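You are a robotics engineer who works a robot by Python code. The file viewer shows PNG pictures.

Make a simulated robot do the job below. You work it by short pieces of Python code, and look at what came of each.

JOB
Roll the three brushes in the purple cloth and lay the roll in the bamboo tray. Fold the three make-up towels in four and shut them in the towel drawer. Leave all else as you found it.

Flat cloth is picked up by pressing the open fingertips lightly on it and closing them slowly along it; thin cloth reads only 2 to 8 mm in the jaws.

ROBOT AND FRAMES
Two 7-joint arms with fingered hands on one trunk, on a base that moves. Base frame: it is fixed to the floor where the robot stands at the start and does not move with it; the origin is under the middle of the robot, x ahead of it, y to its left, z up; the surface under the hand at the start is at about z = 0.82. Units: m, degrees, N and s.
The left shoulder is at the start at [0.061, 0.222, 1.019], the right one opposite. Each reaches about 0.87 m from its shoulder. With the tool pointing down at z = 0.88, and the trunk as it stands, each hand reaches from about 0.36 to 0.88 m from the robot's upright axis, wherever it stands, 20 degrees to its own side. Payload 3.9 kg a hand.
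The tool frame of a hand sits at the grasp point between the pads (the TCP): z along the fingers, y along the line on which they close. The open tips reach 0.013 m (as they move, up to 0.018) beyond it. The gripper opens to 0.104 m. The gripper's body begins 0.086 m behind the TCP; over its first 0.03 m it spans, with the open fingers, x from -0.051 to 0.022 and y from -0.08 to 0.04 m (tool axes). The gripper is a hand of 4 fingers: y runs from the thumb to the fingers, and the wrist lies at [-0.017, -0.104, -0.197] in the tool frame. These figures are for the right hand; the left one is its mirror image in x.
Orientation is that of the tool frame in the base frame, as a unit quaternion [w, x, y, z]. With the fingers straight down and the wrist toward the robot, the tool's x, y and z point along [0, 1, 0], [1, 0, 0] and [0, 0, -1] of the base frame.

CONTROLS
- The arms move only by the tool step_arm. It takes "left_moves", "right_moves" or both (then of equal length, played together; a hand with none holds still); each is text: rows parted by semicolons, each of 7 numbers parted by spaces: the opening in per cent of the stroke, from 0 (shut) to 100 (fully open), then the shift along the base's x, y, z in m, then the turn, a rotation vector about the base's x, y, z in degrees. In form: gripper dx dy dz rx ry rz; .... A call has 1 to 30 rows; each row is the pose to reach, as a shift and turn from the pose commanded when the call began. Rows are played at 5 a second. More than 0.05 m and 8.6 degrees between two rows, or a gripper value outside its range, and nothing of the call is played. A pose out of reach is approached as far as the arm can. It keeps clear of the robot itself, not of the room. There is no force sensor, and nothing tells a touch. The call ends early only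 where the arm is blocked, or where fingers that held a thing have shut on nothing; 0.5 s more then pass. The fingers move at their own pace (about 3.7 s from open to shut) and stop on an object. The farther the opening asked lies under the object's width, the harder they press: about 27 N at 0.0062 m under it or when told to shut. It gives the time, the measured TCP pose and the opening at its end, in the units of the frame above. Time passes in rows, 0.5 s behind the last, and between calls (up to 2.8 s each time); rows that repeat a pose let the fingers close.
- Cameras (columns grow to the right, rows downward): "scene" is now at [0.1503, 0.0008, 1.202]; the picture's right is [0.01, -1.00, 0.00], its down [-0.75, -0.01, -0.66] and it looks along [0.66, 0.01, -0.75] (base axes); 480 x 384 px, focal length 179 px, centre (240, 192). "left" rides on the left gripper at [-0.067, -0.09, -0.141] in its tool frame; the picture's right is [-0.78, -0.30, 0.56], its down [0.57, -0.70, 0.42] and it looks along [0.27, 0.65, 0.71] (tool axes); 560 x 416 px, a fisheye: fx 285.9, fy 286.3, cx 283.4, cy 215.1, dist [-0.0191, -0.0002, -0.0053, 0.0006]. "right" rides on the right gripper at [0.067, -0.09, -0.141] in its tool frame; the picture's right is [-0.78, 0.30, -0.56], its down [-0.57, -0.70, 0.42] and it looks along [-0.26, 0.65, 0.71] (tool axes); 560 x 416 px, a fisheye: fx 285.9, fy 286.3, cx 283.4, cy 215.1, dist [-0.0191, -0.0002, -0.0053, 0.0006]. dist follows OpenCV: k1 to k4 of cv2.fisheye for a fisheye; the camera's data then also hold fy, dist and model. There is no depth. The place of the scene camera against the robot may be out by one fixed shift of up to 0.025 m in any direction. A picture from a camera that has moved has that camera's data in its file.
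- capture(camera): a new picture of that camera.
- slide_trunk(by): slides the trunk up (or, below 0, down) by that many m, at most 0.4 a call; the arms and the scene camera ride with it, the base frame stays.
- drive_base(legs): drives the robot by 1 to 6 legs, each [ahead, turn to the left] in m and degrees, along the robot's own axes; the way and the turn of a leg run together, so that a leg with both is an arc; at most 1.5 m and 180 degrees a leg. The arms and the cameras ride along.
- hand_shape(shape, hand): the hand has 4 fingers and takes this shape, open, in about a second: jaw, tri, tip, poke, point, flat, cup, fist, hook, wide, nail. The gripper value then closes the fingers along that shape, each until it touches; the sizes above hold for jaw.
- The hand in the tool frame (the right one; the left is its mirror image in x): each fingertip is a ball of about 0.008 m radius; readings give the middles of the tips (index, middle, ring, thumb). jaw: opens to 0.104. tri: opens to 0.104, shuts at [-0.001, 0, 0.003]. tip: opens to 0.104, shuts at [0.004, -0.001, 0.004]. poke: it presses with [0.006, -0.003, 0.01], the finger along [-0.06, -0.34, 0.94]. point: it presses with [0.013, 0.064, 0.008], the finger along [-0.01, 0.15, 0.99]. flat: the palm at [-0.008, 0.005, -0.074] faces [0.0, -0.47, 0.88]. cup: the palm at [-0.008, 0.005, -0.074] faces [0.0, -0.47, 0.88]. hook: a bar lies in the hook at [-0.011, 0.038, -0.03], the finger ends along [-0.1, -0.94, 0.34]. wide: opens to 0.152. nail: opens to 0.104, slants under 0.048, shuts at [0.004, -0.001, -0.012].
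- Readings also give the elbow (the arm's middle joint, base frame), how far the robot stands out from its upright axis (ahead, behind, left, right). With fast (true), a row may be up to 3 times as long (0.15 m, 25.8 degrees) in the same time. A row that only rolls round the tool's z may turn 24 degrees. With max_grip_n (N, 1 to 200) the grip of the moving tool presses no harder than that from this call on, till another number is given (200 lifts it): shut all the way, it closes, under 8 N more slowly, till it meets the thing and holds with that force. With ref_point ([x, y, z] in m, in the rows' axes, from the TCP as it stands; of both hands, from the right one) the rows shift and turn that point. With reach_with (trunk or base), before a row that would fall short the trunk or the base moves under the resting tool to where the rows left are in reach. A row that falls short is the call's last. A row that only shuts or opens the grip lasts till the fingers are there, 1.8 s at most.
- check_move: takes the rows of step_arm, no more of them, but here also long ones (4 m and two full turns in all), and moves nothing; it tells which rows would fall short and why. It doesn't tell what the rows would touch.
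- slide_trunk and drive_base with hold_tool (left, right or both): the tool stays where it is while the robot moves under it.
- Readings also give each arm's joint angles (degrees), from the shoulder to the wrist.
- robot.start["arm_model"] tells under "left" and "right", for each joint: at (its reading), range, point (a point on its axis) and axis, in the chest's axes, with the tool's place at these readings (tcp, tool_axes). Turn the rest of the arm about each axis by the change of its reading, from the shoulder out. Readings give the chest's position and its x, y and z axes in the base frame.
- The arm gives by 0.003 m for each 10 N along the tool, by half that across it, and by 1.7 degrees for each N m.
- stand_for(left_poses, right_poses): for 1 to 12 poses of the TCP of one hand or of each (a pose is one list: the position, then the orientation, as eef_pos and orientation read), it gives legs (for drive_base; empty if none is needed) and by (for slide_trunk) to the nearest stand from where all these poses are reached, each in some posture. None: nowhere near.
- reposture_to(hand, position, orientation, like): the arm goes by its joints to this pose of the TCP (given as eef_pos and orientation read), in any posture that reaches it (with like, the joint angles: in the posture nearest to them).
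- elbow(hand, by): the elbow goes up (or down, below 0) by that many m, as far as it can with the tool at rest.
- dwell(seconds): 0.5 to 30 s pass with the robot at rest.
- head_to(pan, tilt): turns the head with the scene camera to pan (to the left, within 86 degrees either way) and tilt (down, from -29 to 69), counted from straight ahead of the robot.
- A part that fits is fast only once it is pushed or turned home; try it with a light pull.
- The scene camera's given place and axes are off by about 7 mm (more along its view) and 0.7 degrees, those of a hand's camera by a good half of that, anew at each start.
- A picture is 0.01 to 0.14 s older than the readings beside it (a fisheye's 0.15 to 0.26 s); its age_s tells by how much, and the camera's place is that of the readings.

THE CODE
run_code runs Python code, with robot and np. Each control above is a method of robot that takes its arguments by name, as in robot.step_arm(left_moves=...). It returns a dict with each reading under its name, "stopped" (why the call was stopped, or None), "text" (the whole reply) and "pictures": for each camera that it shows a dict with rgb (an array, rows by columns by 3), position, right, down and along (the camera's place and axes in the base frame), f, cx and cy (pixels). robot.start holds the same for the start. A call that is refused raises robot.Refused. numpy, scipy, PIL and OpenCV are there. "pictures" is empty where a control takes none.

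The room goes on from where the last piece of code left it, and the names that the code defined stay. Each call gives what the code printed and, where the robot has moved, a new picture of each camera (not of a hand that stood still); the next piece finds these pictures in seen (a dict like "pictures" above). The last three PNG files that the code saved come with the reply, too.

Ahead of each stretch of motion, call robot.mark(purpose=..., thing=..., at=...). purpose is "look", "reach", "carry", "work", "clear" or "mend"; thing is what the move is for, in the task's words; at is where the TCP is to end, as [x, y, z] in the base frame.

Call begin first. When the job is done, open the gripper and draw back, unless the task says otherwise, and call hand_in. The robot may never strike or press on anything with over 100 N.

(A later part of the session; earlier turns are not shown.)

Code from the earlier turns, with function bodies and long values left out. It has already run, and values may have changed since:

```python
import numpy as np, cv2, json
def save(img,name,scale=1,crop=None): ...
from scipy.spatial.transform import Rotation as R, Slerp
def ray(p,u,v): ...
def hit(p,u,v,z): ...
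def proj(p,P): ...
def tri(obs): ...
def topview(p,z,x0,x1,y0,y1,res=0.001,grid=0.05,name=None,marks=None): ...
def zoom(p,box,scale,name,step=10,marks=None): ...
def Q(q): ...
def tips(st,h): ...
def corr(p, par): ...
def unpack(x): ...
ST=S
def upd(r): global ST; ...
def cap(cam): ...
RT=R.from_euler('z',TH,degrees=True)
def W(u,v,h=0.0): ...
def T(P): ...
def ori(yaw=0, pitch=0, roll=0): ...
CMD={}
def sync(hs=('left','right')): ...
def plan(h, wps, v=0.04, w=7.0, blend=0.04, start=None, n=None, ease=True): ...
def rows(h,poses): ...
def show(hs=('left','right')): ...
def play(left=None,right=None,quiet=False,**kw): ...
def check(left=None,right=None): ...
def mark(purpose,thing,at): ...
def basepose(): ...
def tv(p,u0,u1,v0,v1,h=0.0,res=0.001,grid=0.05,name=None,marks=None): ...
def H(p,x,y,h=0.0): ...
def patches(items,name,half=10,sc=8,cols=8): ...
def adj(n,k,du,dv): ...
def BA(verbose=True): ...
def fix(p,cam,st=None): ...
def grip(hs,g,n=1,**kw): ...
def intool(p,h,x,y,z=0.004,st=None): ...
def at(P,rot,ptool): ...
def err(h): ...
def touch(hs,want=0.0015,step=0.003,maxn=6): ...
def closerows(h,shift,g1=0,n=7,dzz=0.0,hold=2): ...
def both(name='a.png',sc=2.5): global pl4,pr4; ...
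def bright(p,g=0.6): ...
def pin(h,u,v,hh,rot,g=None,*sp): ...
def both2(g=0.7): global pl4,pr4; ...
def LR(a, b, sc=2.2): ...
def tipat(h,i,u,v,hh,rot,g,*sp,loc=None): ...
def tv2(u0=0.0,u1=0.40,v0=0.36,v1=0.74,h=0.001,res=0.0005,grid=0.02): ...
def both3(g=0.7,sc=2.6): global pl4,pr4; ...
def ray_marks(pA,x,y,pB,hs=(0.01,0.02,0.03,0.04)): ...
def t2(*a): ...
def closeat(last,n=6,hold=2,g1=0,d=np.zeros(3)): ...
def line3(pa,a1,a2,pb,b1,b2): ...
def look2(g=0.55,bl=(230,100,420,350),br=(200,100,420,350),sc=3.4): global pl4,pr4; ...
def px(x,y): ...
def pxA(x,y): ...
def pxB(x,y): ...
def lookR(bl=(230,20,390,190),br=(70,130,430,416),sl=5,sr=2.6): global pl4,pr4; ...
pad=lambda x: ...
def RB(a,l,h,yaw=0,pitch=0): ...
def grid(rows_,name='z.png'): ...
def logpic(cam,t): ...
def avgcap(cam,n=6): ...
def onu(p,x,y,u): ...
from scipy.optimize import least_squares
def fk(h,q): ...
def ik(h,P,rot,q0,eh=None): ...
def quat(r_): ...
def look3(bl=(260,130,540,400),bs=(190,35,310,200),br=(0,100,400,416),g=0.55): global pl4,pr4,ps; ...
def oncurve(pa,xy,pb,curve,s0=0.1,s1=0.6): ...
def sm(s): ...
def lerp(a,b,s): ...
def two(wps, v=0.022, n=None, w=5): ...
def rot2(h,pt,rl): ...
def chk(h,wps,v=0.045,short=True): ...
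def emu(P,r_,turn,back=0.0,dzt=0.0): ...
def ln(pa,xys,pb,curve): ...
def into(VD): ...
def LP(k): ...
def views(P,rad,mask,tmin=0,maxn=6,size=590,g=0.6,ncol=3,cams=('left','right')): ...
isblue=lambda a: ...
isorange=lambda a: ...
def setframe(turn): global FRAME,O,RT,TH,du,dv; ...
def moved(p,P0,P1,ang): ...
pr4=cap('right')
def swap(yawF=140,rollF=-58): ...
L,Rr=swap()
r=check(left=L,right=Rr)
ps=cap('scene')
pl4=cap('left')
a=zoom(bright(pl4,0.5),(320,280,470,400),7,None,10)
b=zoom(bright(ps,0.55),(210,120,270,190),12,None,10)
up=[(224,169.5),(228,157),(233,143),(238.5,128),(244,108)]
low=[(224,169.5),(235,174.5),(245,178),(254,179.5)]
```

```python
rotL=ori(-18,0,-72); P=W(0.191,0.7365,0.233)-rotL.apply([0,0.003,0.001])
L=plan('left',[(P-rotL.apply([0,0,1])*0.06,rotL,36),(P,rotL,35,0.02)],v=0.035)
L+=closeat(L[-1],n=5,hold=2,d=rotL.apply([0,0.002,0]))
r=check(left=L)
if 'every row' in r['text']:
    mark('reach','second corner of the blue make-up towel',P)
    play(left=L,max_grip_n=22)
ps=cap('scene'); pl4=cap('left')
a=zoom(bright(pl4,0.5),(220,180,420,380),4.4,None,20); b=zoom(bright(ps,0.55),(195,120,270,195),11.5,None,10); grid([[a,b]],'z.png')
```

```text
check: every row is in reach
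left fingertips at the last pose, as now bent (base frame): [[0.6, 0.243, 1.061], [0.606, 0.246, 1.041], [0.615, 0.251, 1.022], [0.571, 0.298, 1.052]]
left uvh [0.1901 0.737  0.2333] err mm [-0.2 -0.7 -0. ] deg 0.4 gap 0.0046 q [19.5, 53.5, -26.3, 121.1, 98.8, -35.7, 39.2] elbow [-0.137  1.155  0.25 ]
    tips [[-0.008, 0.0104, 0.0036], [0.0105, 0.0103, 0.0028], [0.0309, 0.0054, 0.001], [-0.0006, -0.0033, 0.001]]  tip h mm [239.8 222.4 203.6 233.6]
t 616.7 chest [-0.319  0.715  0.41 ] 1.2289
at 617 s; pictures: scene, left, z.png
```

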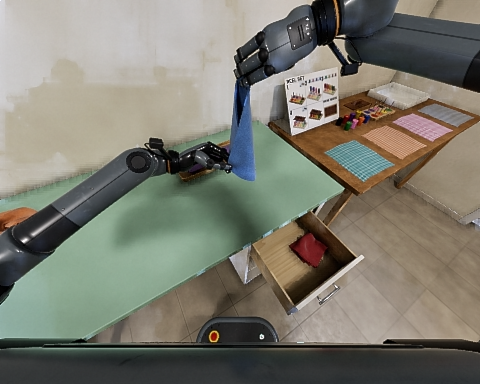

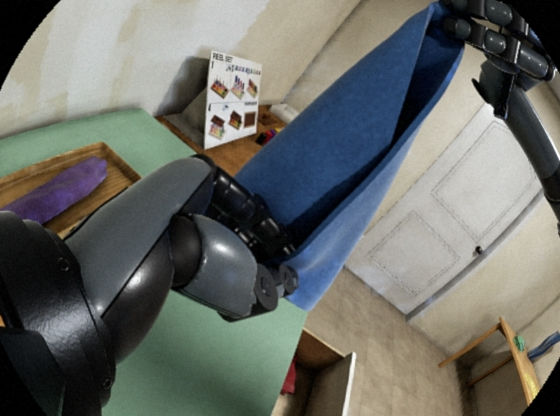

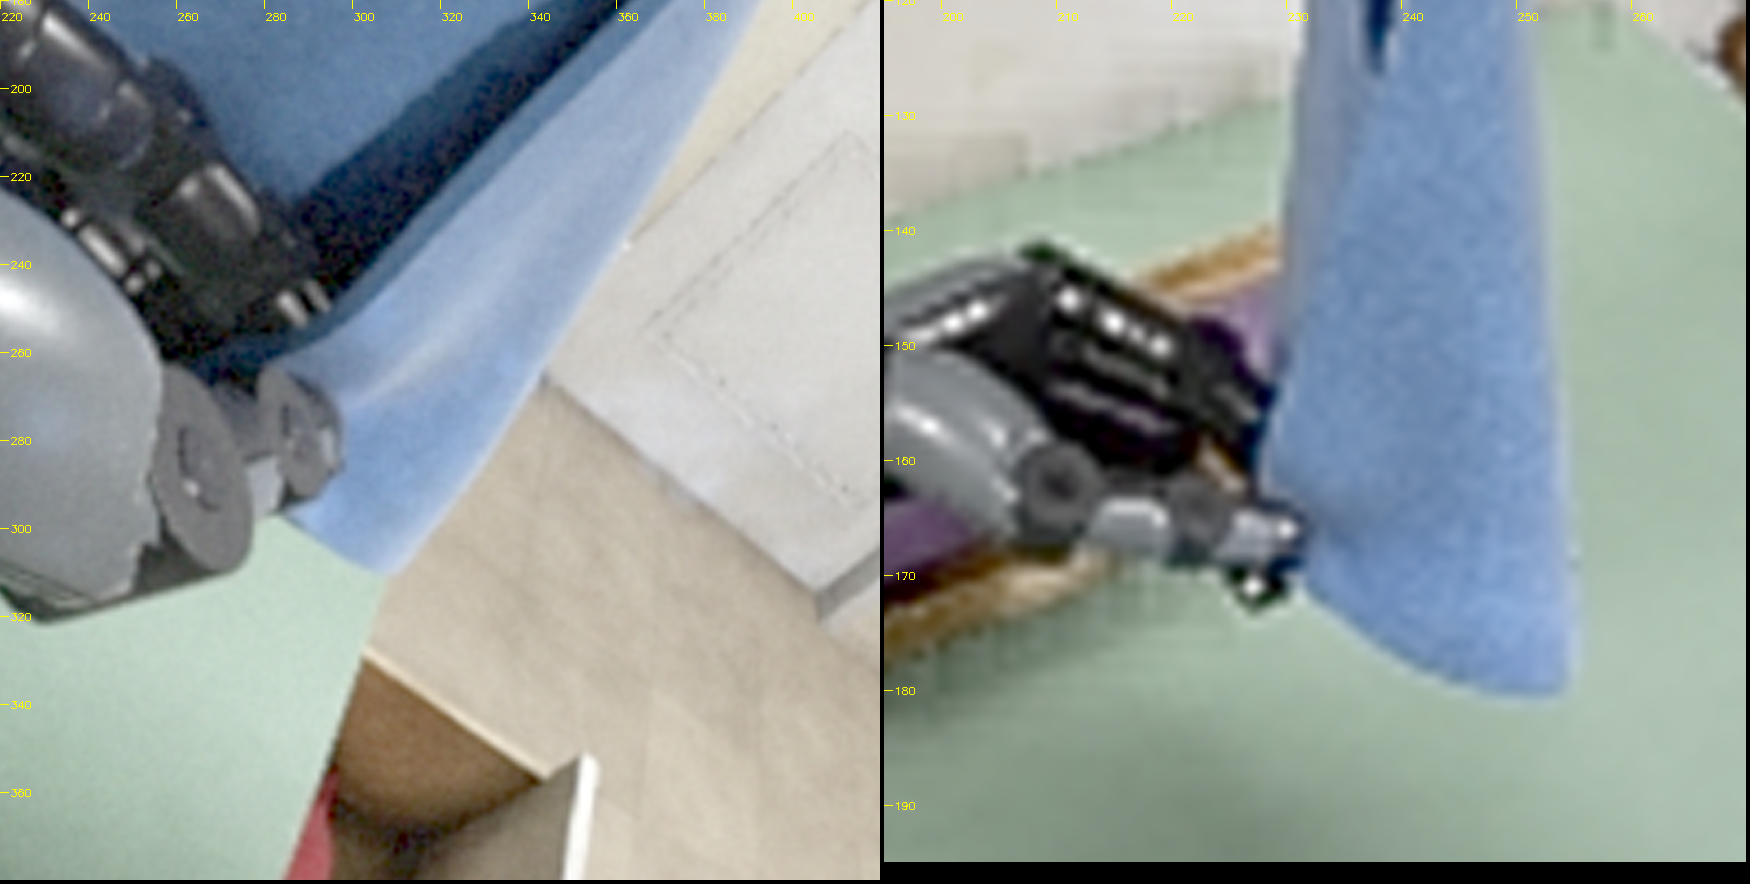

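```python
def level(oL0,oR0,mid,ln1,N=26,oL1=(-20,0,-12),oR1=(22,0,-4)):
    pL0=T(CMD['left'][0]); pR0=T(CMD['right'][0]); m0=(pL0+pR0)/2; d0=pL0-pR0; l0=np.linalg.norm(d0); print('span',l0)
    el0=np.arcsin(d0[2]/l0); az0=np.arctan2(d0[0],d0[1]); L=[];Rr=[]
    for i in range(1,N+1):
        s=0.7*sm(i/N)+0.3*i/N
        m=lerp(m0,mid,s); el=el0*(1-s); az=az0*(1-min(1,1.5*s)); ln=l0+(ln1-l0)*min(1,3*s)-0.012*np.sin(np.pi*s)
        d=np.array([np.sin(az)*np.cos(el),np.cos(az)*np.cos(el),np.sin(el)])*ln
        L.append((W(*(m+d/2)),ori(*lerp(oL0,oL1,s)),0)); Rr.append((W(*(m-d/2)),ori(*lerp(oR0,oR1,s)),0))
    return L,Rr
VC=0.765; HW=0.108
L,Rr=level((-18,0,-72),(140,0,-58),(0.16,VC,0.30),2*HW)
r=check(left=L,right=Rr)
if 'every row' in r['text']:
    mark('work','blue make-up towel',L[-1][0])
    play(left=L,right=Rr)
look3(bl=(200,130,560,416),bs=(150,90,330,260),br=(0,130,400,416))
```

```text
span 0.2254842035410904
check: right hand would fall short: row 21, 22, 23, 24, 25, 26 (row 21: joint 6, 7 at its end (1 is at the shoulder); short by 0.008 m and 6.0 degrees; another posture of the arm reaches the last pose; with reach_with the robot looks for a place from which the rows are in reach)
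left fingertips at the last pose, as now bent (base frame): [[0.651, 0.384, 1.117], [0.668, 0.392, 1.114], [0.682, 0.406, 1.112], [0.652, 0.399, 1.118]]
right fingertips at the last pose, as now bent (base frame): [[0.527, 0.235, 1.115], [0.52, 0.217, 1.116], [0.509, 0.201, 1.121], [0.512, 0.231, 1.119]]
at 617 s; pictures: scene, z.png
```

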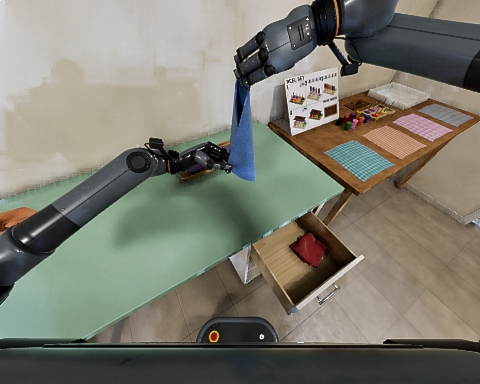

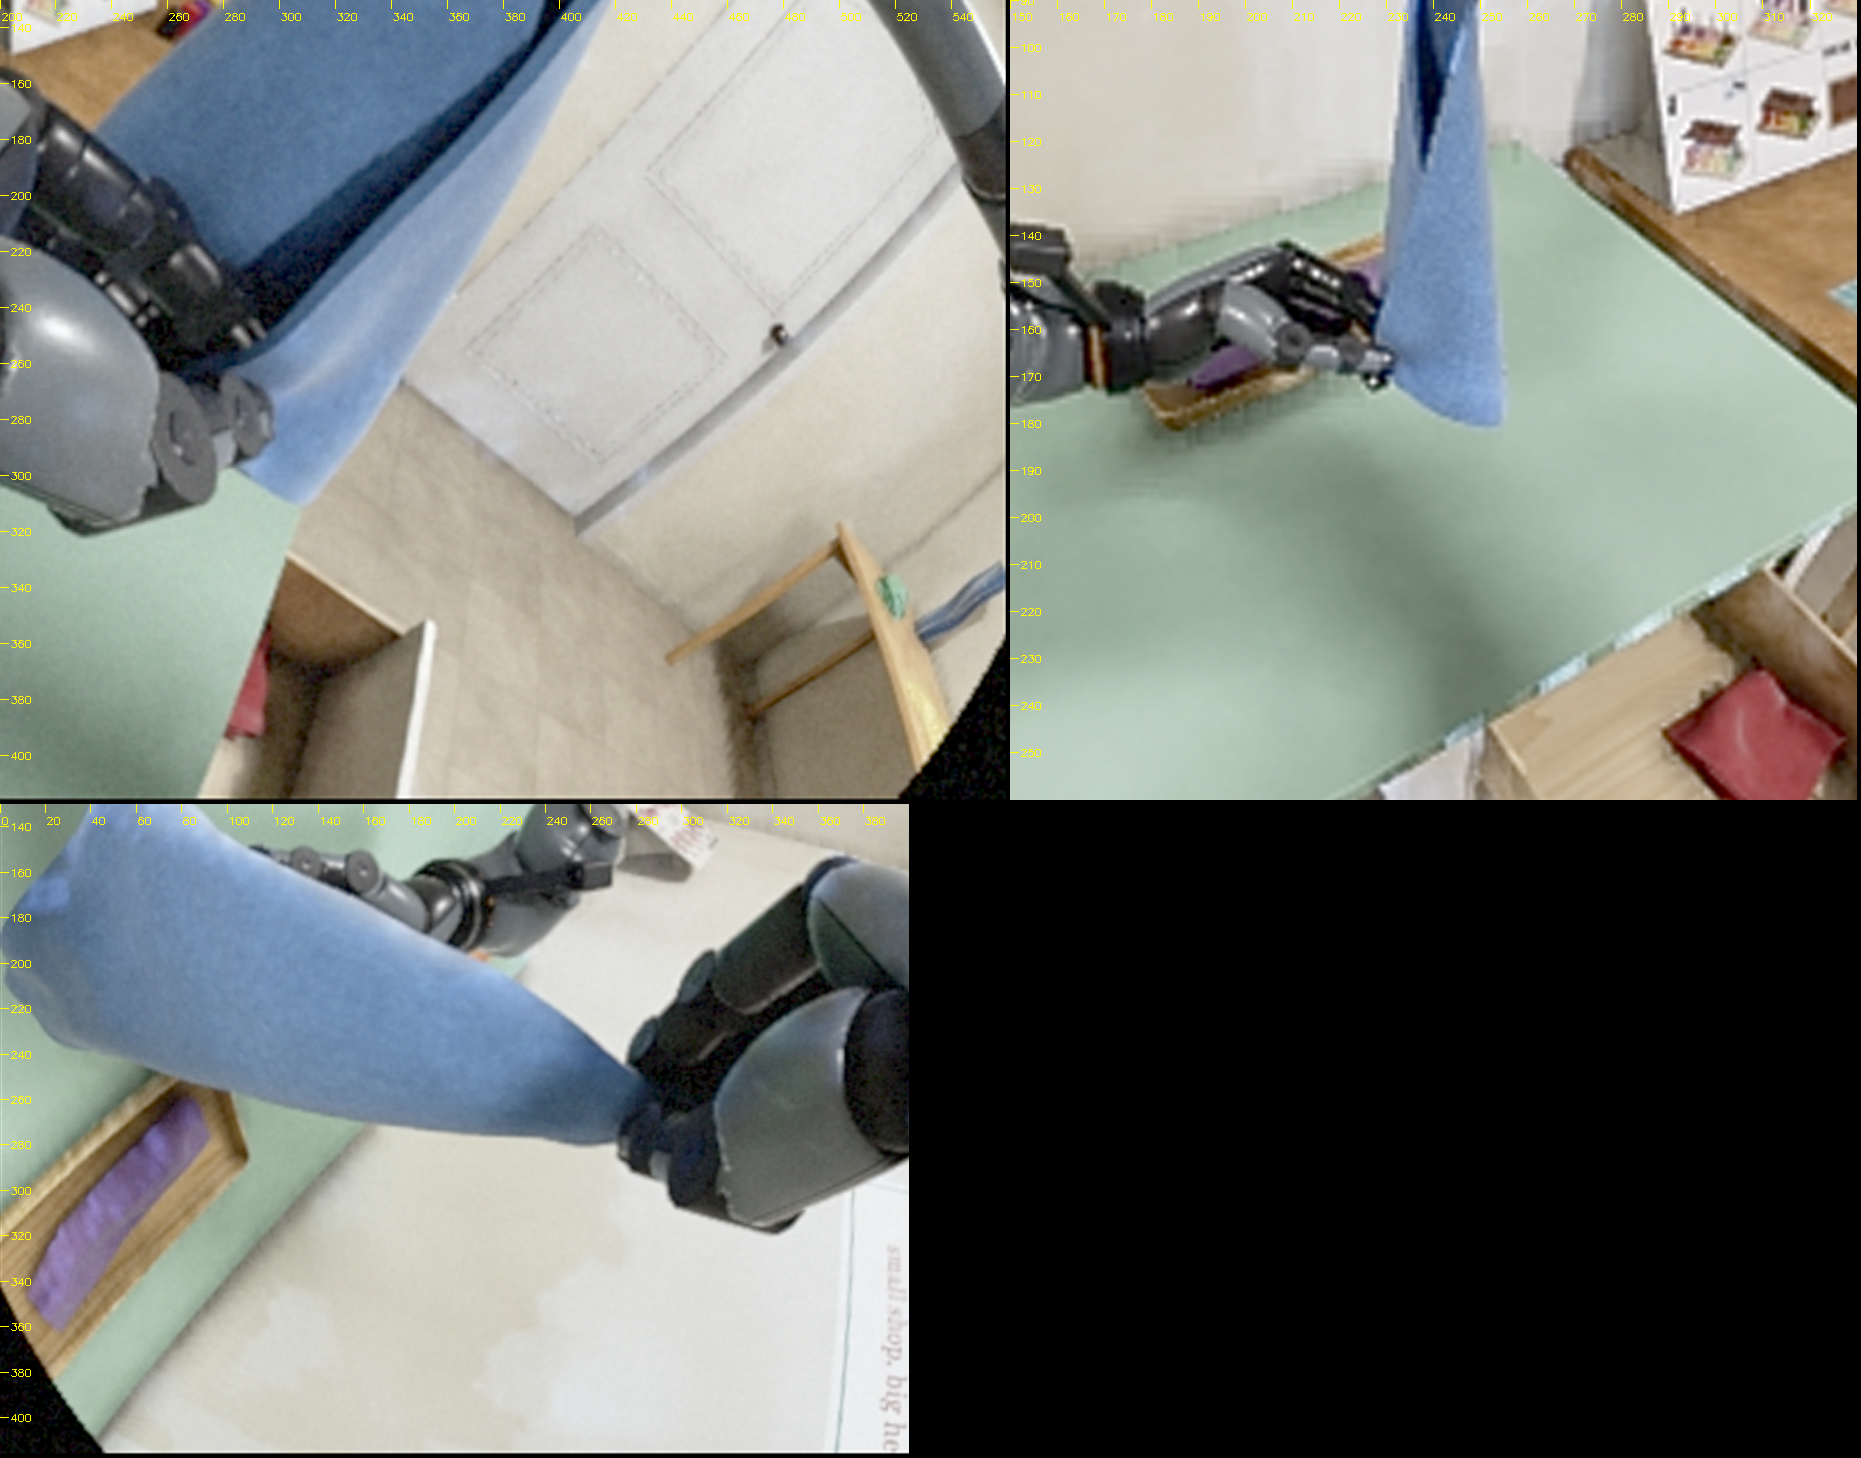

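```python
def viajoints(h,path,q1,ss):
    # keep the TCP path, take the orientation from a straight blend of the wrist joints
    q0=np.array(ST[h+'_joint angles'],float); out=[]; qp=q0.copy()
    for (P,r_,g),s in zip(path,ss):
        qs=q0+(q1-q0)*s
        f=lambda x:np.r_[(fk(h,np.r_[x,qs[4:]])[0]-P)*100,(x-qs[:4])*0.002]
        x=least_squares(f,qs[:4]).x; q=np.r_[x,qs[4:]]; out.append((P,fk(h,q)[1],g))
    return out
N=len(Rr); ss=[0.7*sm(i/N)+0.3*i/N for i in range(1,N+1)]
q1,a_,b_,e_=ik('right',Rr[-1][0],Rr[-1][1],np.array([80,70,-70,125,60,-60,55.]),0.47); print(q1.round(0),a_,b_,e_)
R3=viajoints('right',Rr,q1,ss)
print([round(np.degrees((a[1]*b[1].inv()).magnitude()),1) for a,b in zip(R3[1:],R3[:-1])])
for k in (5,10,13,16,20): print(k,(RT.inv()*R3[k][1]).apply([0,0,1]).round(2),(RT.inv()*R3[k][1]).apply([1,0,0]).round(2))
r=check(left=L,right=R3)
```

```text
[ 80.  72. -65. 140.  64. -76.  68.] 1.5591658101185674e-07 0.0002131483680793602 [-0.0404  0.2798  0.4702]
[np.float64(3.2), np.float64(4.0), np.float64(4.8), np.float64(5.4), np.float64(6.0), np.float64(6.5), np.float64(6.8), np.float64(7.1), np.float64(7.2), np.float64(7.1), np.float64(7.0), np.float64(6.7), np.float64(6.4), np.float64(6.0), np.float64(5.6), np.float64(5.4), np.float64(5.2), np.float64(4.9), np.float64(4.6), np.float64(4.3), np.float64(4.0), np.float64(3.6), np.float64(3.1), np.float64(2.5), np.float64(1.9)]
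5 [ 0.61  0.58 -0.54] [-0.62 -0.08 -0.78]
10 [ 0.61  0.42 -0.67] [-0.79  0.37 -0.49]
13 [ 0.53  0.3  -0.79] [-0.76  0.59 -0.29]
16 [ 0.41  0.18 -0.89] [-0.66  0.74 -0.16]
20 [ 0.22  0.04 -0.97] [-0.5   0.86 -0.08]
check: every row is in reach
left fingertips at the last pose, as now bent (base frame): [[0.651, 0.384, 1.117], [0.668, 0.392, 1.114], [0.682, 0.406, 1.112], [0.652, 0.399, 1.118]]
right fingertips at the last pose, as now bent (base frame): [[0.527, 0.235, 1.115], [0.52, 0.217, 1.116], [0.509, 0.201, 1.121], [0.512, 0.231, 1.119]]
at 617 s; pictures: scene
```

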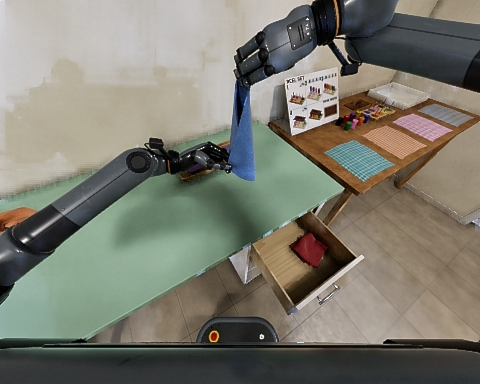

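```python
L,Rr=level((-18,0,-72),(140,0,-58),(0.19,VC,0.30),2*HW)
q1,a_,b_,e_=ik('right',Rr[-1][0],Rr[-1][1],np.array([80,70,-70,125,60,-60,55.]),0.47)
R3=viajoints('right',Rr,q1,ss); R3[-1]=Rr[-1]
r=check(left=L,right=R3)
if 'every row' in r['text']:
    mark('work','blue make-up towel',L[-1][0])
    play(left=L,right=R3)
look3(bl=(200,60,560,416),bs=(160,100,320,240),br=(0,60,400,416))
```

```text
span 0.2254842035410904
check: every row is in reach
left fingertips at the last pose, as now bent (base frame): [[0.674, 0.364, 1.117], [0.691, 0.373, 1.114], [0.705, 0.386, 1.112], [0.675, 0.38, 1.118]]
right fingertips at the last pose, as now bent (base frame): [[0.55, 0.215, 1.115], [0.543, 0.198, 1.116], [0.532, 0.182, 1.121], [0.535, 0.212, 1.119]]
left uvh [0.1901 0.8729 0.2998] err mm [ 0.1 -0.1 -0.2] deg 0.1 gap 0.0008 q [38.8, 80.9, -24.8, 134.3, 79.0, -66.4, 46.6] elbow [-0.128  1.206  0.402]
    tips [[-0.0069, 0.009, 0.0045], [0.0109, 0.0089, 0.0046], [0.03, 0.0023, 0.0009], [-0.0006, -0.0033, 0.001]]  tip h mm [296.8 293.  292.7 299. ]
right uvh [0.1896 0.657  0.3005] err mm [-0.4 -0.   0.5] deg 0.1 gap 0.0011 q [116.7, 73.4, -104.9, 135.5, 70.4, -54.4, 72.0] elbow [-0.063  0.309  0.578]
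    tips [[0.0076, 0.0075, 0.0042], [-0.0109, 0.0092, 0.0044], [-0.0301, 0.0033, -0.0001], [-0.0016, -0.0034, -0.001]]  tip h mm [295.8 296.9 302.7 301.6]
t 622.7 chest [-0.319  0.715  0.41 ] 1.2289
at 623 s; pictures: scene, right, left, z.png
```

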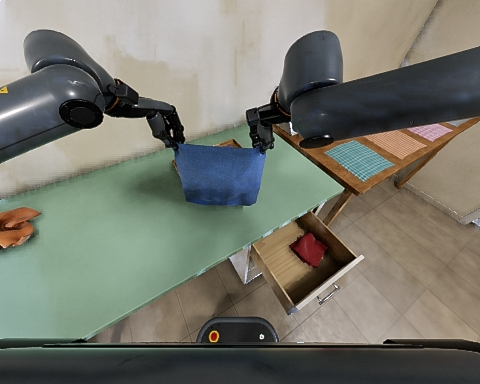

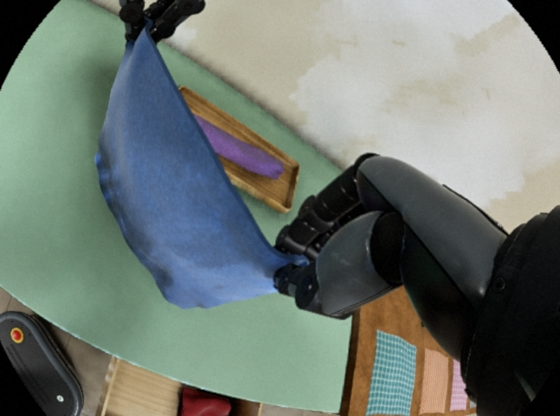

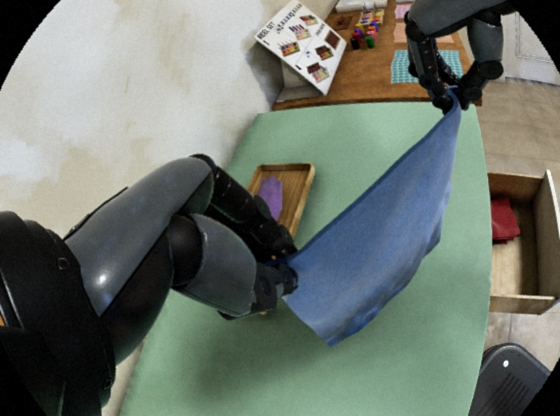

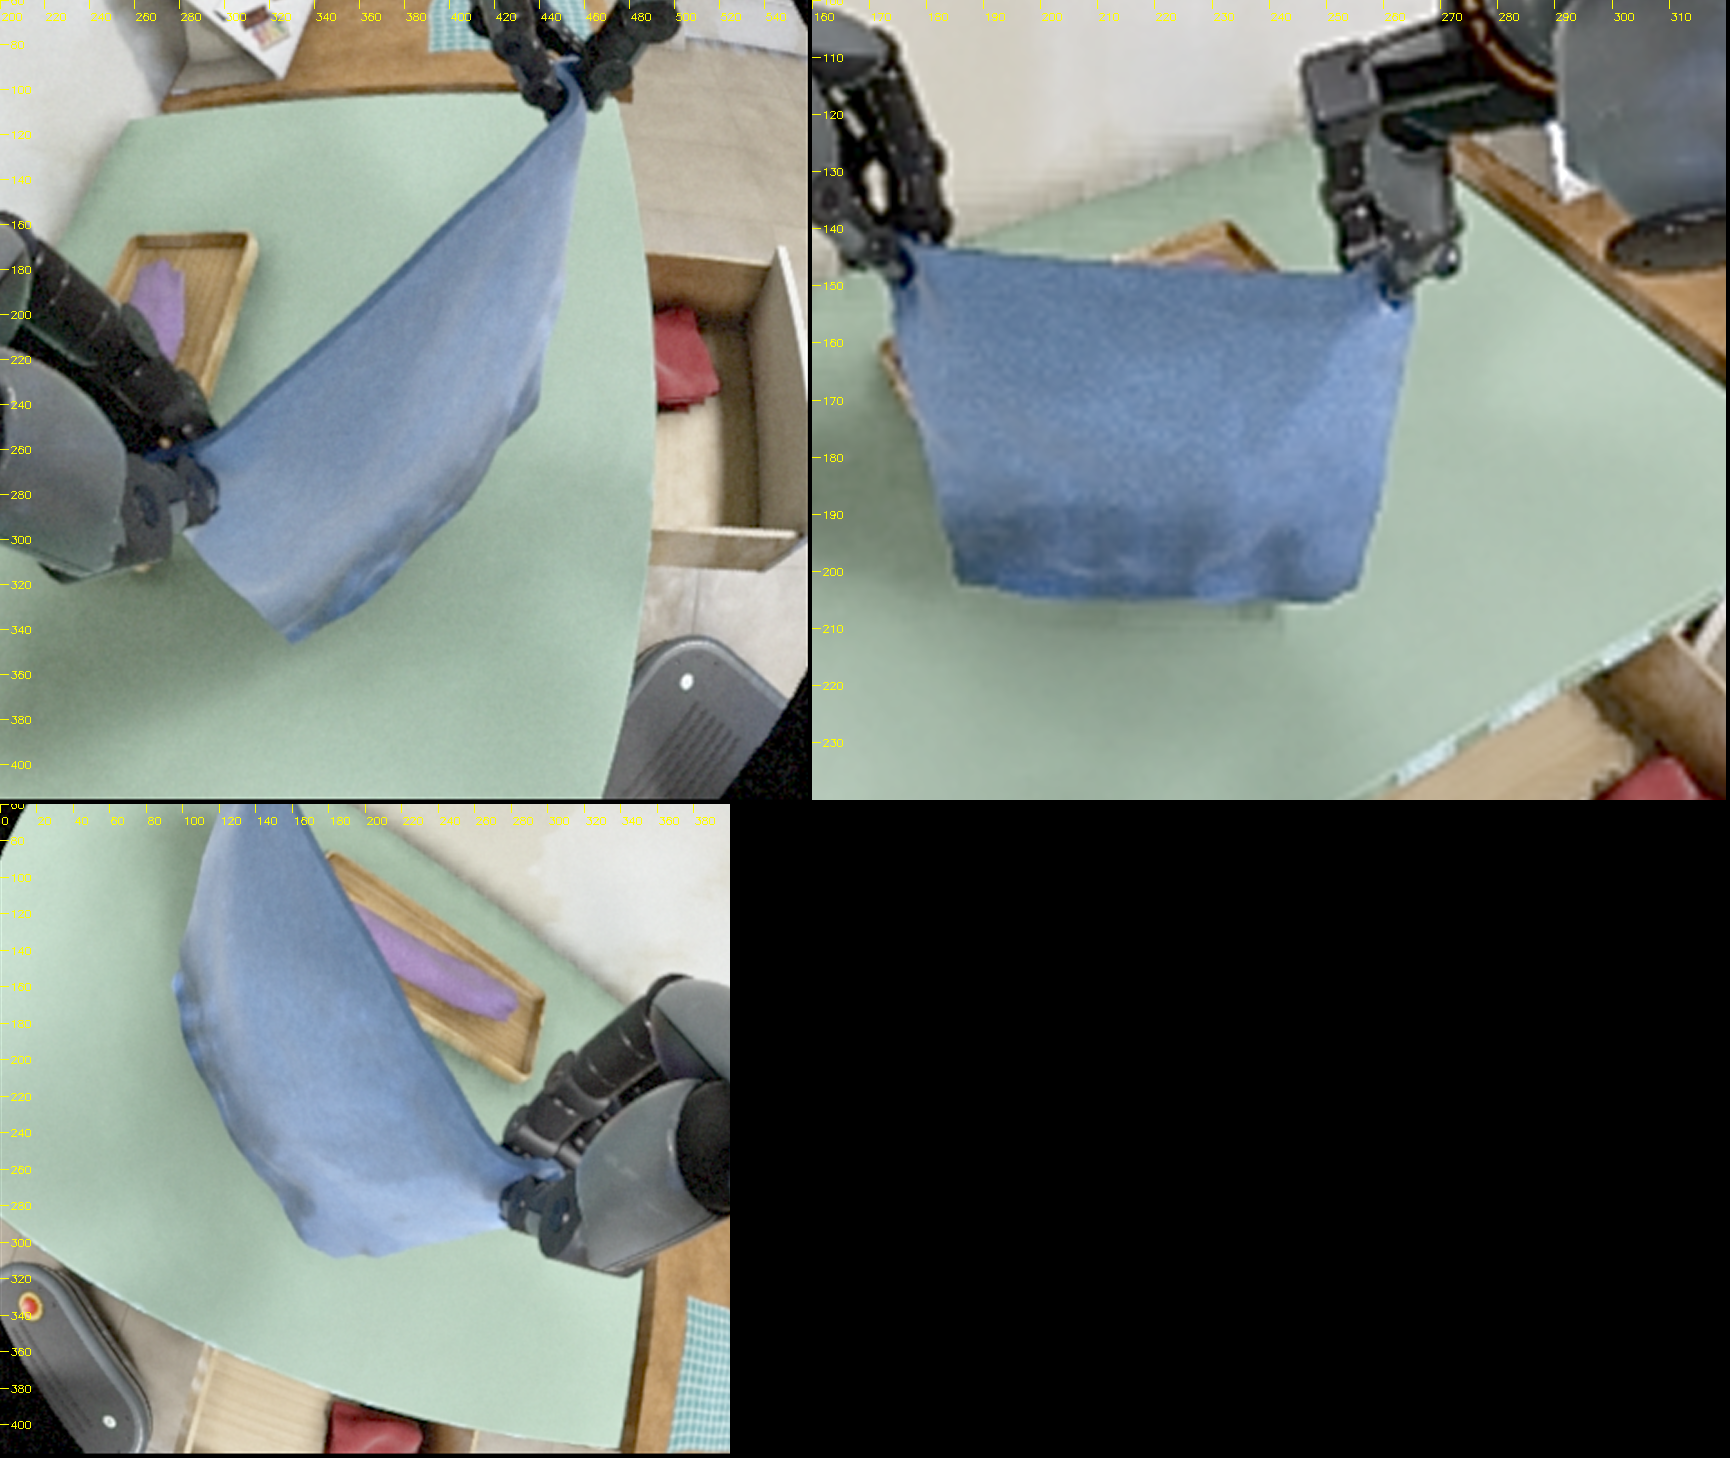

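```python
print('BL',t2((ps,185,202),(pl4,330,346))); print('BR',t2((ps,255,203),(pr4,185,308)))
L,Rr=two([(0.185,0.245,0,-12,-4),(0.215,0.222,1,-11,-4),(0.275,0.208,2,-10,-3)],v=0.016)
r=check(left=L,right=Rr)
if 'every row' in r['text']:
    mark('work','blue make-up towel',L[-1][0])
    play(left=L,right=Rr)
pl4=cap('left'); pr4=cap('right'); ps=cap('scene')
a=tv(pl4,0.12,0.34,0.58,0.95,h=0.002,res=0.0005,grid=0.02); b=tv(pr4,0.12,0.34,0.58,0.95,h=0.002,res=0.0005,grid=0.02); c=zoom(bright(ps,0.6),(170,140,280,225),8,None,10)
grid([[a,b],[c]],'z.png')
```

```text
BL (array([0.1994, 0.9075, 0.054 ]), array([[ 1.1, -0.5],
       [-0.8,  2.8]]))
BR (array([0.2185, 0.6505, 0.0226]), array([[ 1. , -0.1],
       [-1.6, -1.9]]))
check: every row is in reach
left fingertips at the last pose, as now bent (base frame): [[0.74, 0.31, 1.025], [0.756, 0.319, 1.022], [0.77, 0.333, 1.022], [0.74, 0.325, 1.026]]
right fingertips at the last pose, as now bent (base frame): [[0.613, 0.16, 1.023], [0.608, 0.143, 1.024], [0.596, 0.127, 1.029], [0.6, 0.155, 1.027]]
left uvh [0.2746 0.8721 0.2077] err mm [-0.4 -0.9 -0.3] deg 0.5 gap 0.0008 q [40.9, 65.8, -39.6, 117.7, 61.6, -60.7, 39.8] elbow [-0.084  1.174  0.342]
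    tips [[-0.0069, 0.009, 0.0045], [0.0109, 0.0089, 0.0046], [0.03, 0.0023, 0.0009], [-0.0006, -0.0033, 0.001]]  tip h mm [204.7 201.6 201.9 206.7]
right uvh [0.2746 0.6568 0.2082] err mm [-0.4 -0.2  0.2] deg 0.2 gap 0.0011 q [102.8, 61.7, -109.2, 118.2, 54.0, -44.3, 75.2] elbow [-0.006  0.337  0.527]
    tips [[0.0076, 0.0075, 0.0042], [-0.0109, 0.0092, 0.0044], [-0.0301, 0.0033, -0.0001], [-0.0016, -0.0034, -0.001]]  tip h mm [203.7 204.8 210.4 209.2]
t 626.2 chest [-0.319  0.715  0.411] 1.2295
at 627 s; pictures: scene, right, left, z.png
```

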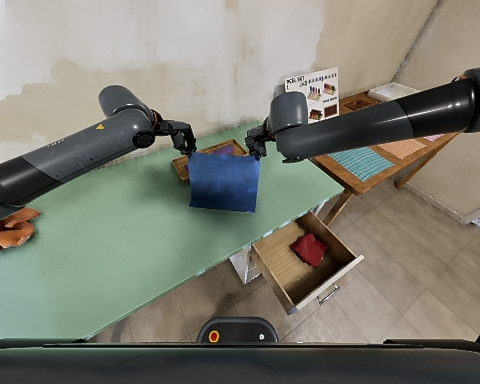

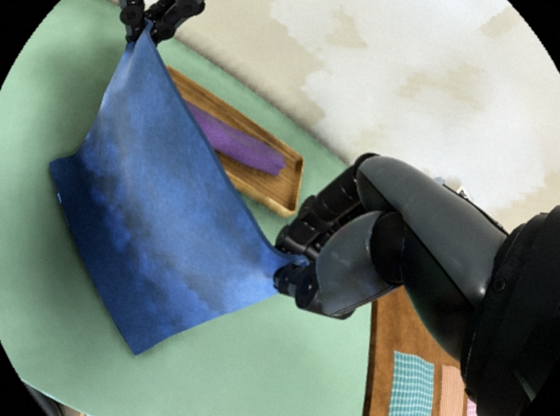

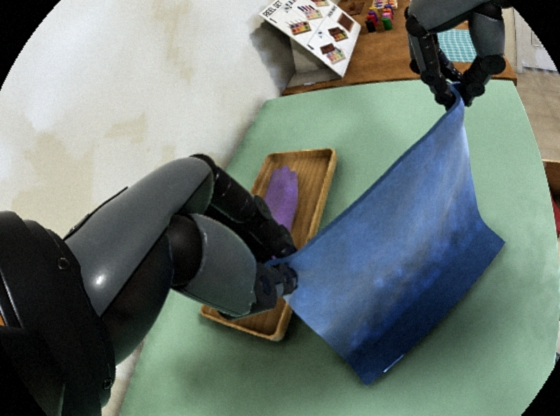

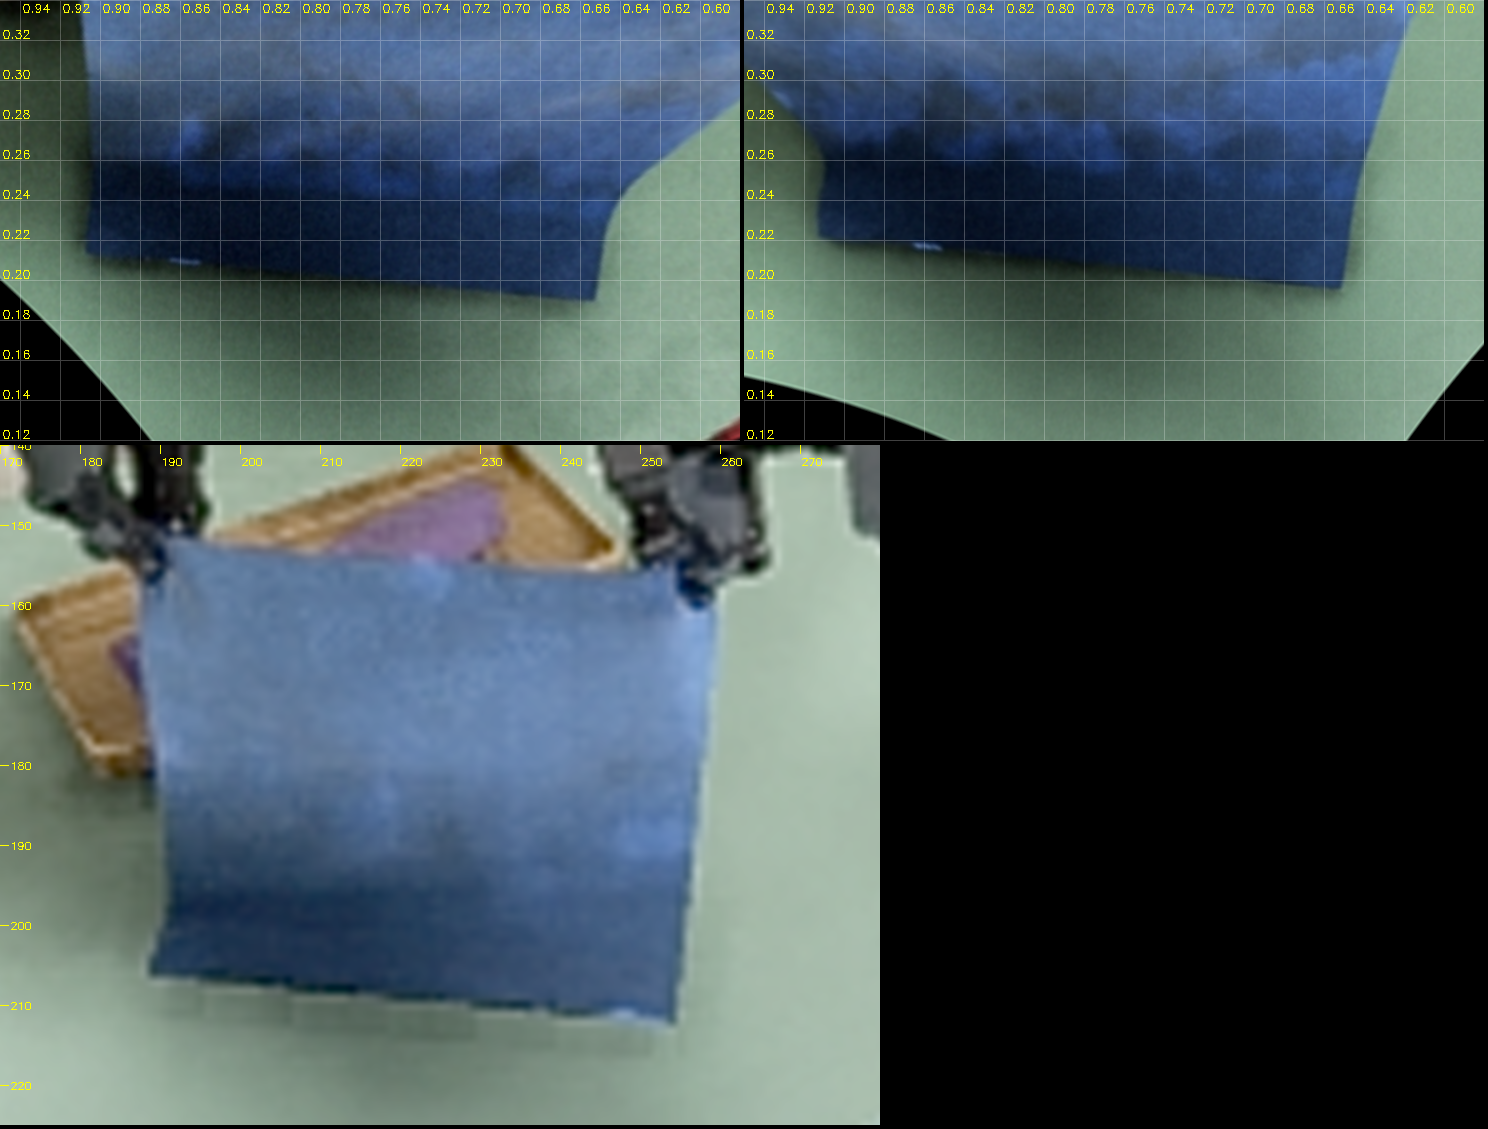

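```python
def foldpaths(cL,cR,inL,inR,dL,dR,v=0.017):
    cL=np.array(cL); cR=np.array(cR); e=(cL-cR)/np.linalg.norm(cL-cR); n=np.array([e[1],-e[0]]); yw=np.degrees(np.arctan2(n[1],n[0]))
    Z=R.from_euler('z',yw,degrees=True)
    def mk(h,base,ds): return [(W(*(base+n*q[0]+e*(q[5] if len(q)>5 else 0)),q[1]),Z*rot2(h,q[2],q[3]),q[4]) for q in ds]
    return mk('left',cL-e*inL,dL),mk('right',cR+e*inR,dR)
cL,cR=(0.213,0.907),(0.196,0.652)
wl,wr=foldpaths(cL,cR,0.021,0.016,[(0.135,0.135,6,-8,0),(0.113,0.105,18,-5,0),(0.078,0.072,31,-2,0),(0.036,0.038,40,-2,0)],[(0.137,0.148,6,-2,0),(0.113,0.116,18,0,0),(0.075,0.08,31,0,0),(0.027,0.044,40,0,0)])
L=plan('left',wl,v=0.017,w=5); Rr=plan('right',wr,v=0.017,w=5,n=len(L))
r=check(left=L,right=Rr)
if 'every row' in r['text']:
    mark('work','blue make-up towel',L[-1][0])
    play(left=L,right=Rr)
ps=cap('scene'); pl4=cap('left'); pr4=cap('right')
a=zoom(bright(pl4,0.5),(200,50,540,400),2.3,None,20); b=zoom(bright(pr4,0.5),(30,30,370,400),2.2,None,20); c=zoom(bright(ps,0.5),(170,165,280,220),14,None,5)
grid([[a,b],[c]],'z.png')
```

```text
check: every row is in reach
left fingertips at the last pose, as now bent (base frame): [[0.726, 0.335, 0.858], [0.742, 0.344, 0.862], [0.755, 0.359, 0.865], [0.727, 0.35, 0.854]]
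right fingertips at the last pose, as now bent (base frame): [[0.581, 0.199, 0.863], [0.574, 0.183, 0.868], [0.559, 0.17, 0.872], [0.567, 0.195, 0.862]]
left uvh [0.2472 0.8834 0.0377] err mm [-0.4 -0.2 -0.3] deg 0.3 gap 0.0006 q [-8.5, 29.5, -26.7, 104.6, -28.9, -13.1, 41.4] elbow [-0.268  1.068  0.151]
    tips [[-0.0079, 0.0087, 0.0042], [0.0109, 0.0089, 0.0046], [0.03, 0.0023, 0.0009], [0.0004, -0.0034, 0.0009]]  tip h mm [38.2 41.6 44.2 35. ]
right uvh [0.2241 0.6657 0.0439] err mm [ 0.1 -0.5 -0.1] deg 0.2 gap 0.0011 q [63.4, 47.2, -113.7, 107.4, -31.5, -73.7, 116.1] elbow [0.001 0.341 0.333]
    tips [[0.0076, 0.0075, 0.0042], [-0.0109, 0.0092, 0.0044], [-0.0301, 0.0033, -0.0001], [-0.0016, -0.0034, -0.001]]  tip h mm [43.4 48.6 53.1 43. ]
t 630.7 chest [-0.319  0.715  0.41 ] 1.2288
at 631 s; pictures: scene, right, left, z.png
```

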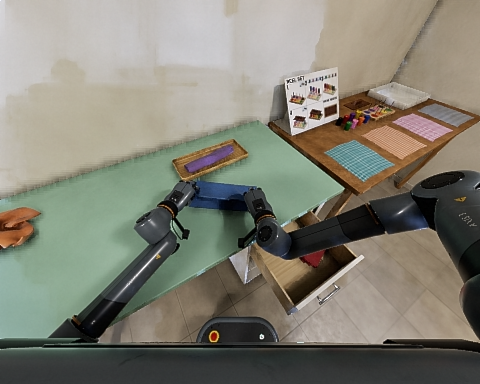

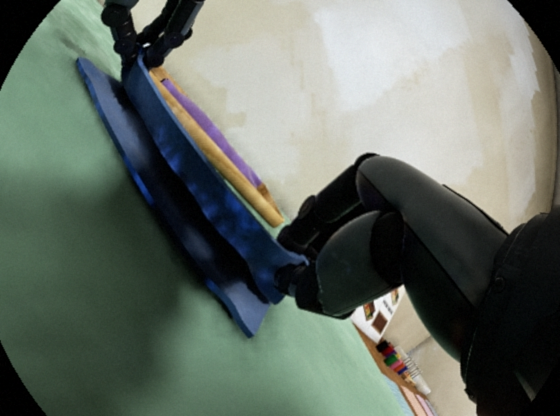

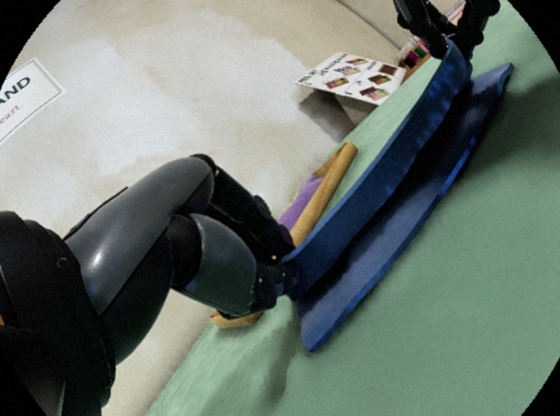

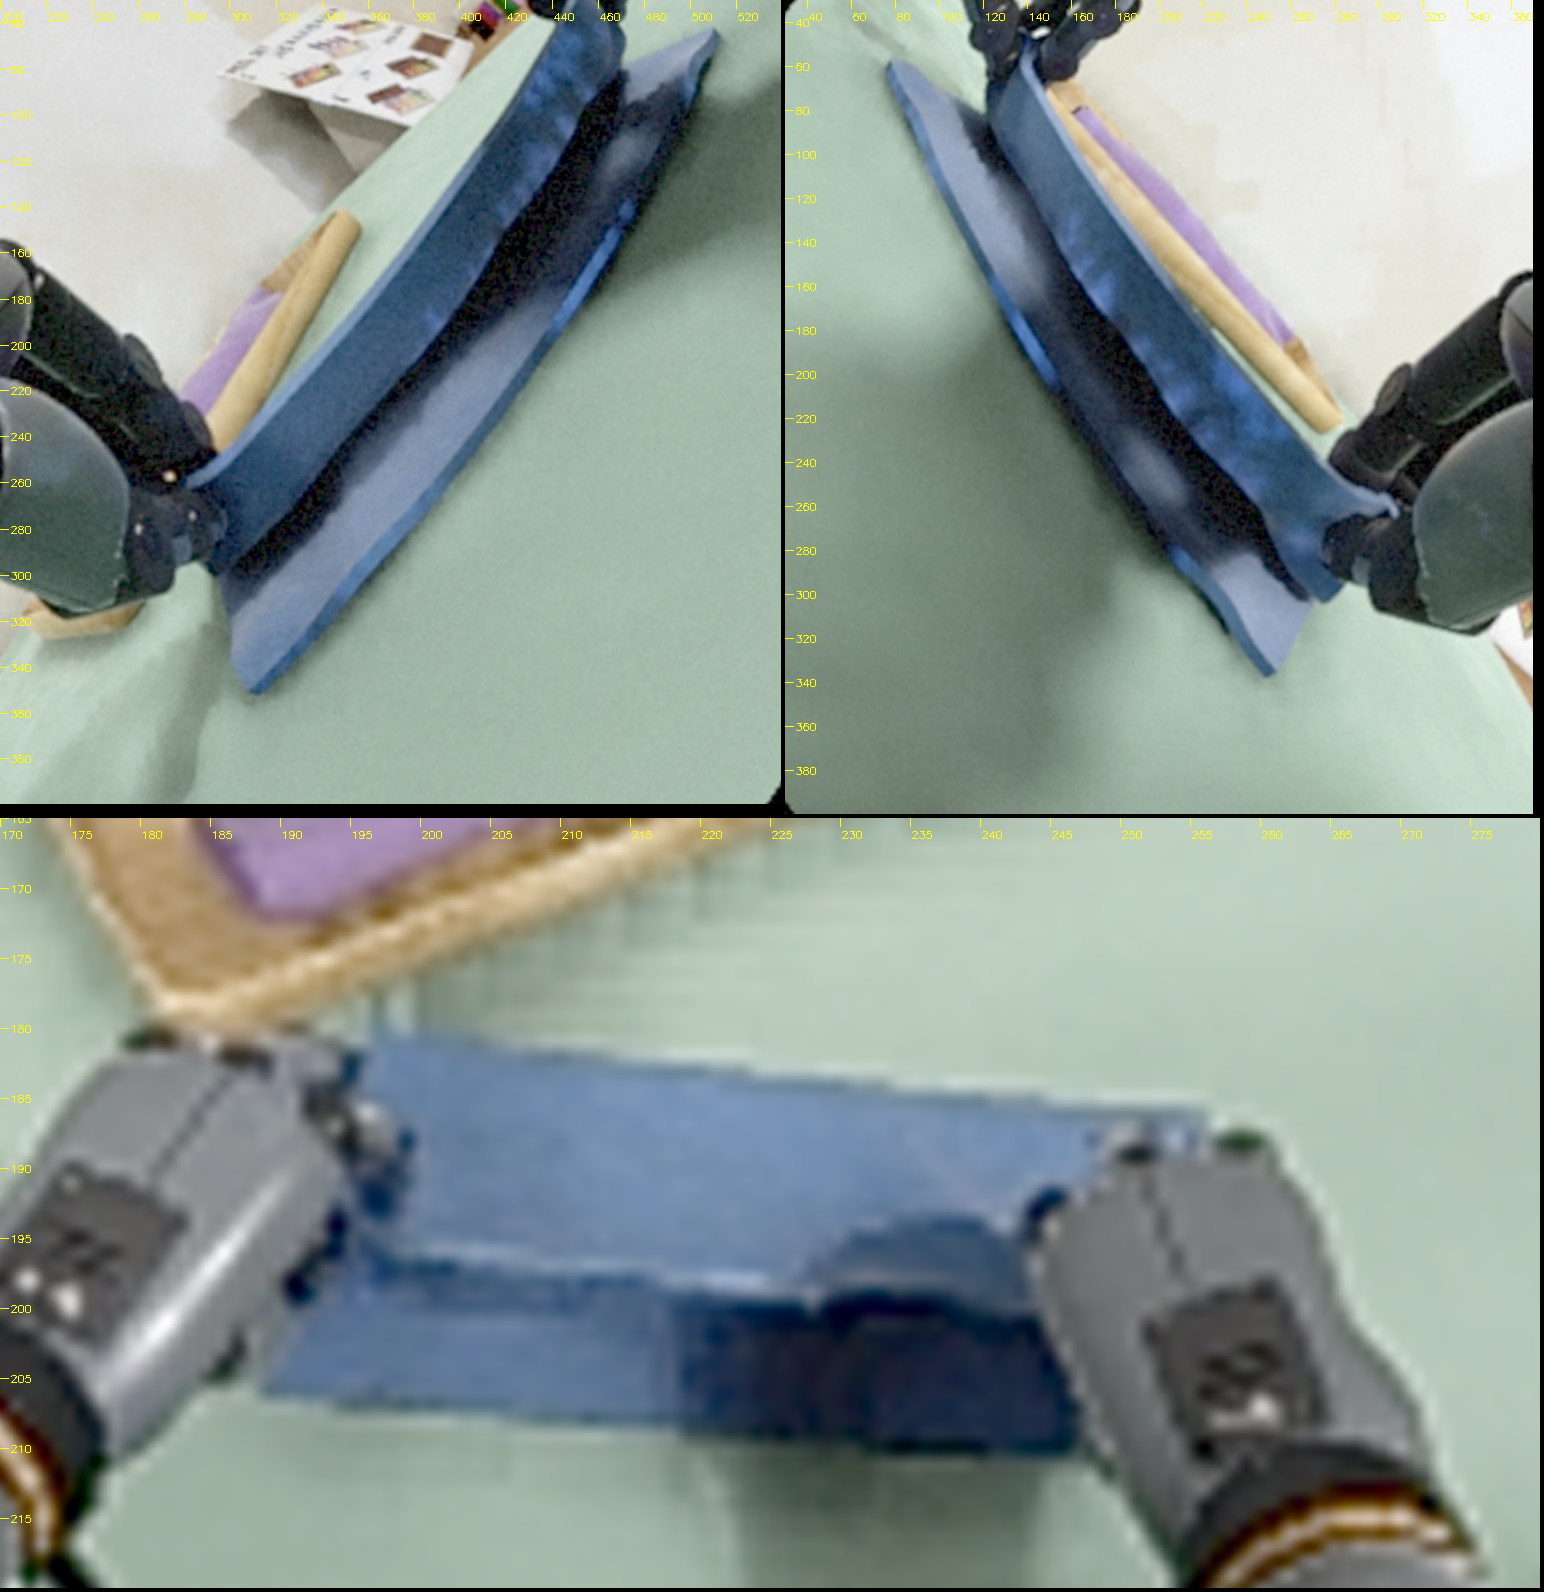

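```python
for a,b in [((198,180.3),(190,206)),((225,183.3),(222,209)),((255,186),(247,210.7))]:
    print(H(ps,*a,0.01).round(3),H(ps,*b,0.003).round(3))
```

```text
[0.346 0.895 0.01 ] [0.215 0.907 0.003]
[0.33  0.777 0.01 ] [0.202 0.781 0.003]
[0.316 0.649 0.01 ] [0.195 0.685 0.003]
at 631 s; pictures: none, as the robot has not moved
```

```python
wl,wr=foldpaths(cL,cR,0.021,0.016,[(0.026,0.032,42,-2,0),(0.017,0.033,42,-2,22,0.003),(-0.028,0.05,42,-2,28,0.012),(-0.06,0.14,22,0,40,0.06)],[(0.021,0.038,42,0,0),(0.012,0.039,42,0,22,-0.003),(-0.030,0.056,42,0,28,-0.012),(-0.03,0.14,14,0,60,-0.02)])
sp=[0.012,0.006,0.02,0.035]
wl=[w+(s,) for w,s in zip(wl,sp)]; wr=[w+(s,) for w,s in zip(wr,sp)]
wr[-1]=(wr[-1][0],ori(40,10,0),60,0.035)
L=plan('left',wl); Rr=plan('right',wr); print(len(L),len(Rr))
r=check(left=L,right=Rr)
if 'every row' in r['text']:
    mark('clear','blue make-up towel',L[-1][0])
    play(left=L,right=Rr)
ps=cap('scene'); pl4=cap('left'); pr4=cap('right')
a=tv(bright(pl4,0.7),0.15,0.39,0.60,0.95,h=0.006,res=0.0005,grid=0.02); b=tv(bright(pr4,0.7),0.15,0.39,0.60,0.95,h=0.014,res=0.0005,grid=0.02); c=zoom(bright(ps,0.6),(170,165,280,220),12,None,5)
grid([[a,b],[c]],'z.png')
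```

```text
10 13
check: every row is in reach
left fingertips at the last pose, as now bent (base frame): [[0.698, 0.445, 0.958], [0.715, 0.453, 0.96], [0.728, 0.468, 0.964], [0.7, 0.459, 0.957]]
right fingertips at the last pose, as now bent (base frame): [[0.524, 0.228, 0.957], [0.525, 0.21, 0.957], [0.518, 0.191, 0.96], [0.512, 0.219, 0.959]]
left uvh [0.1559 0.9497 0.1399] err mm [ 0.2 -0.2 -0.1] deg 0.3 gap 0.0389 q [-18.0, 77.0, -18.1, 138.5, 4.8, -32.9, 53.1] elbow [-0.276  1.217  0.336]
    tips [[-0.0091, 0.0274, 0.0035], [0.0113, 0.0274, 0.0038], [0.0319, 0.0276, 0.0018], [0.0006, -0.0293, 0.0033]]  tip h mm [145.1 147.4 151.9 126.7]
right uvh [0.1653 0.6494 0.1403] err mm [-0.5 -0.6  0.3] deg 0.2 gap 0.0603 q [92.0, 75.2, -121.1, 131.9, 4.7, -26.6, 93.5] elbow [-0.053  0.274  0.491]
    tips [[0.0092, 0.0381, 0.0039], [-0.0109, 0.0397, 0.0031], [-0.0333, 0.0386, 0.0002], [-0.0001, -0.0411, 0.0027]]  tip h mm [143.1 144.2 146.8 130.5]
t 633.7 chest [-0.319  0.715  0.411] 1.2296
at 634 s; pictures: scene, right, left, z.png
```

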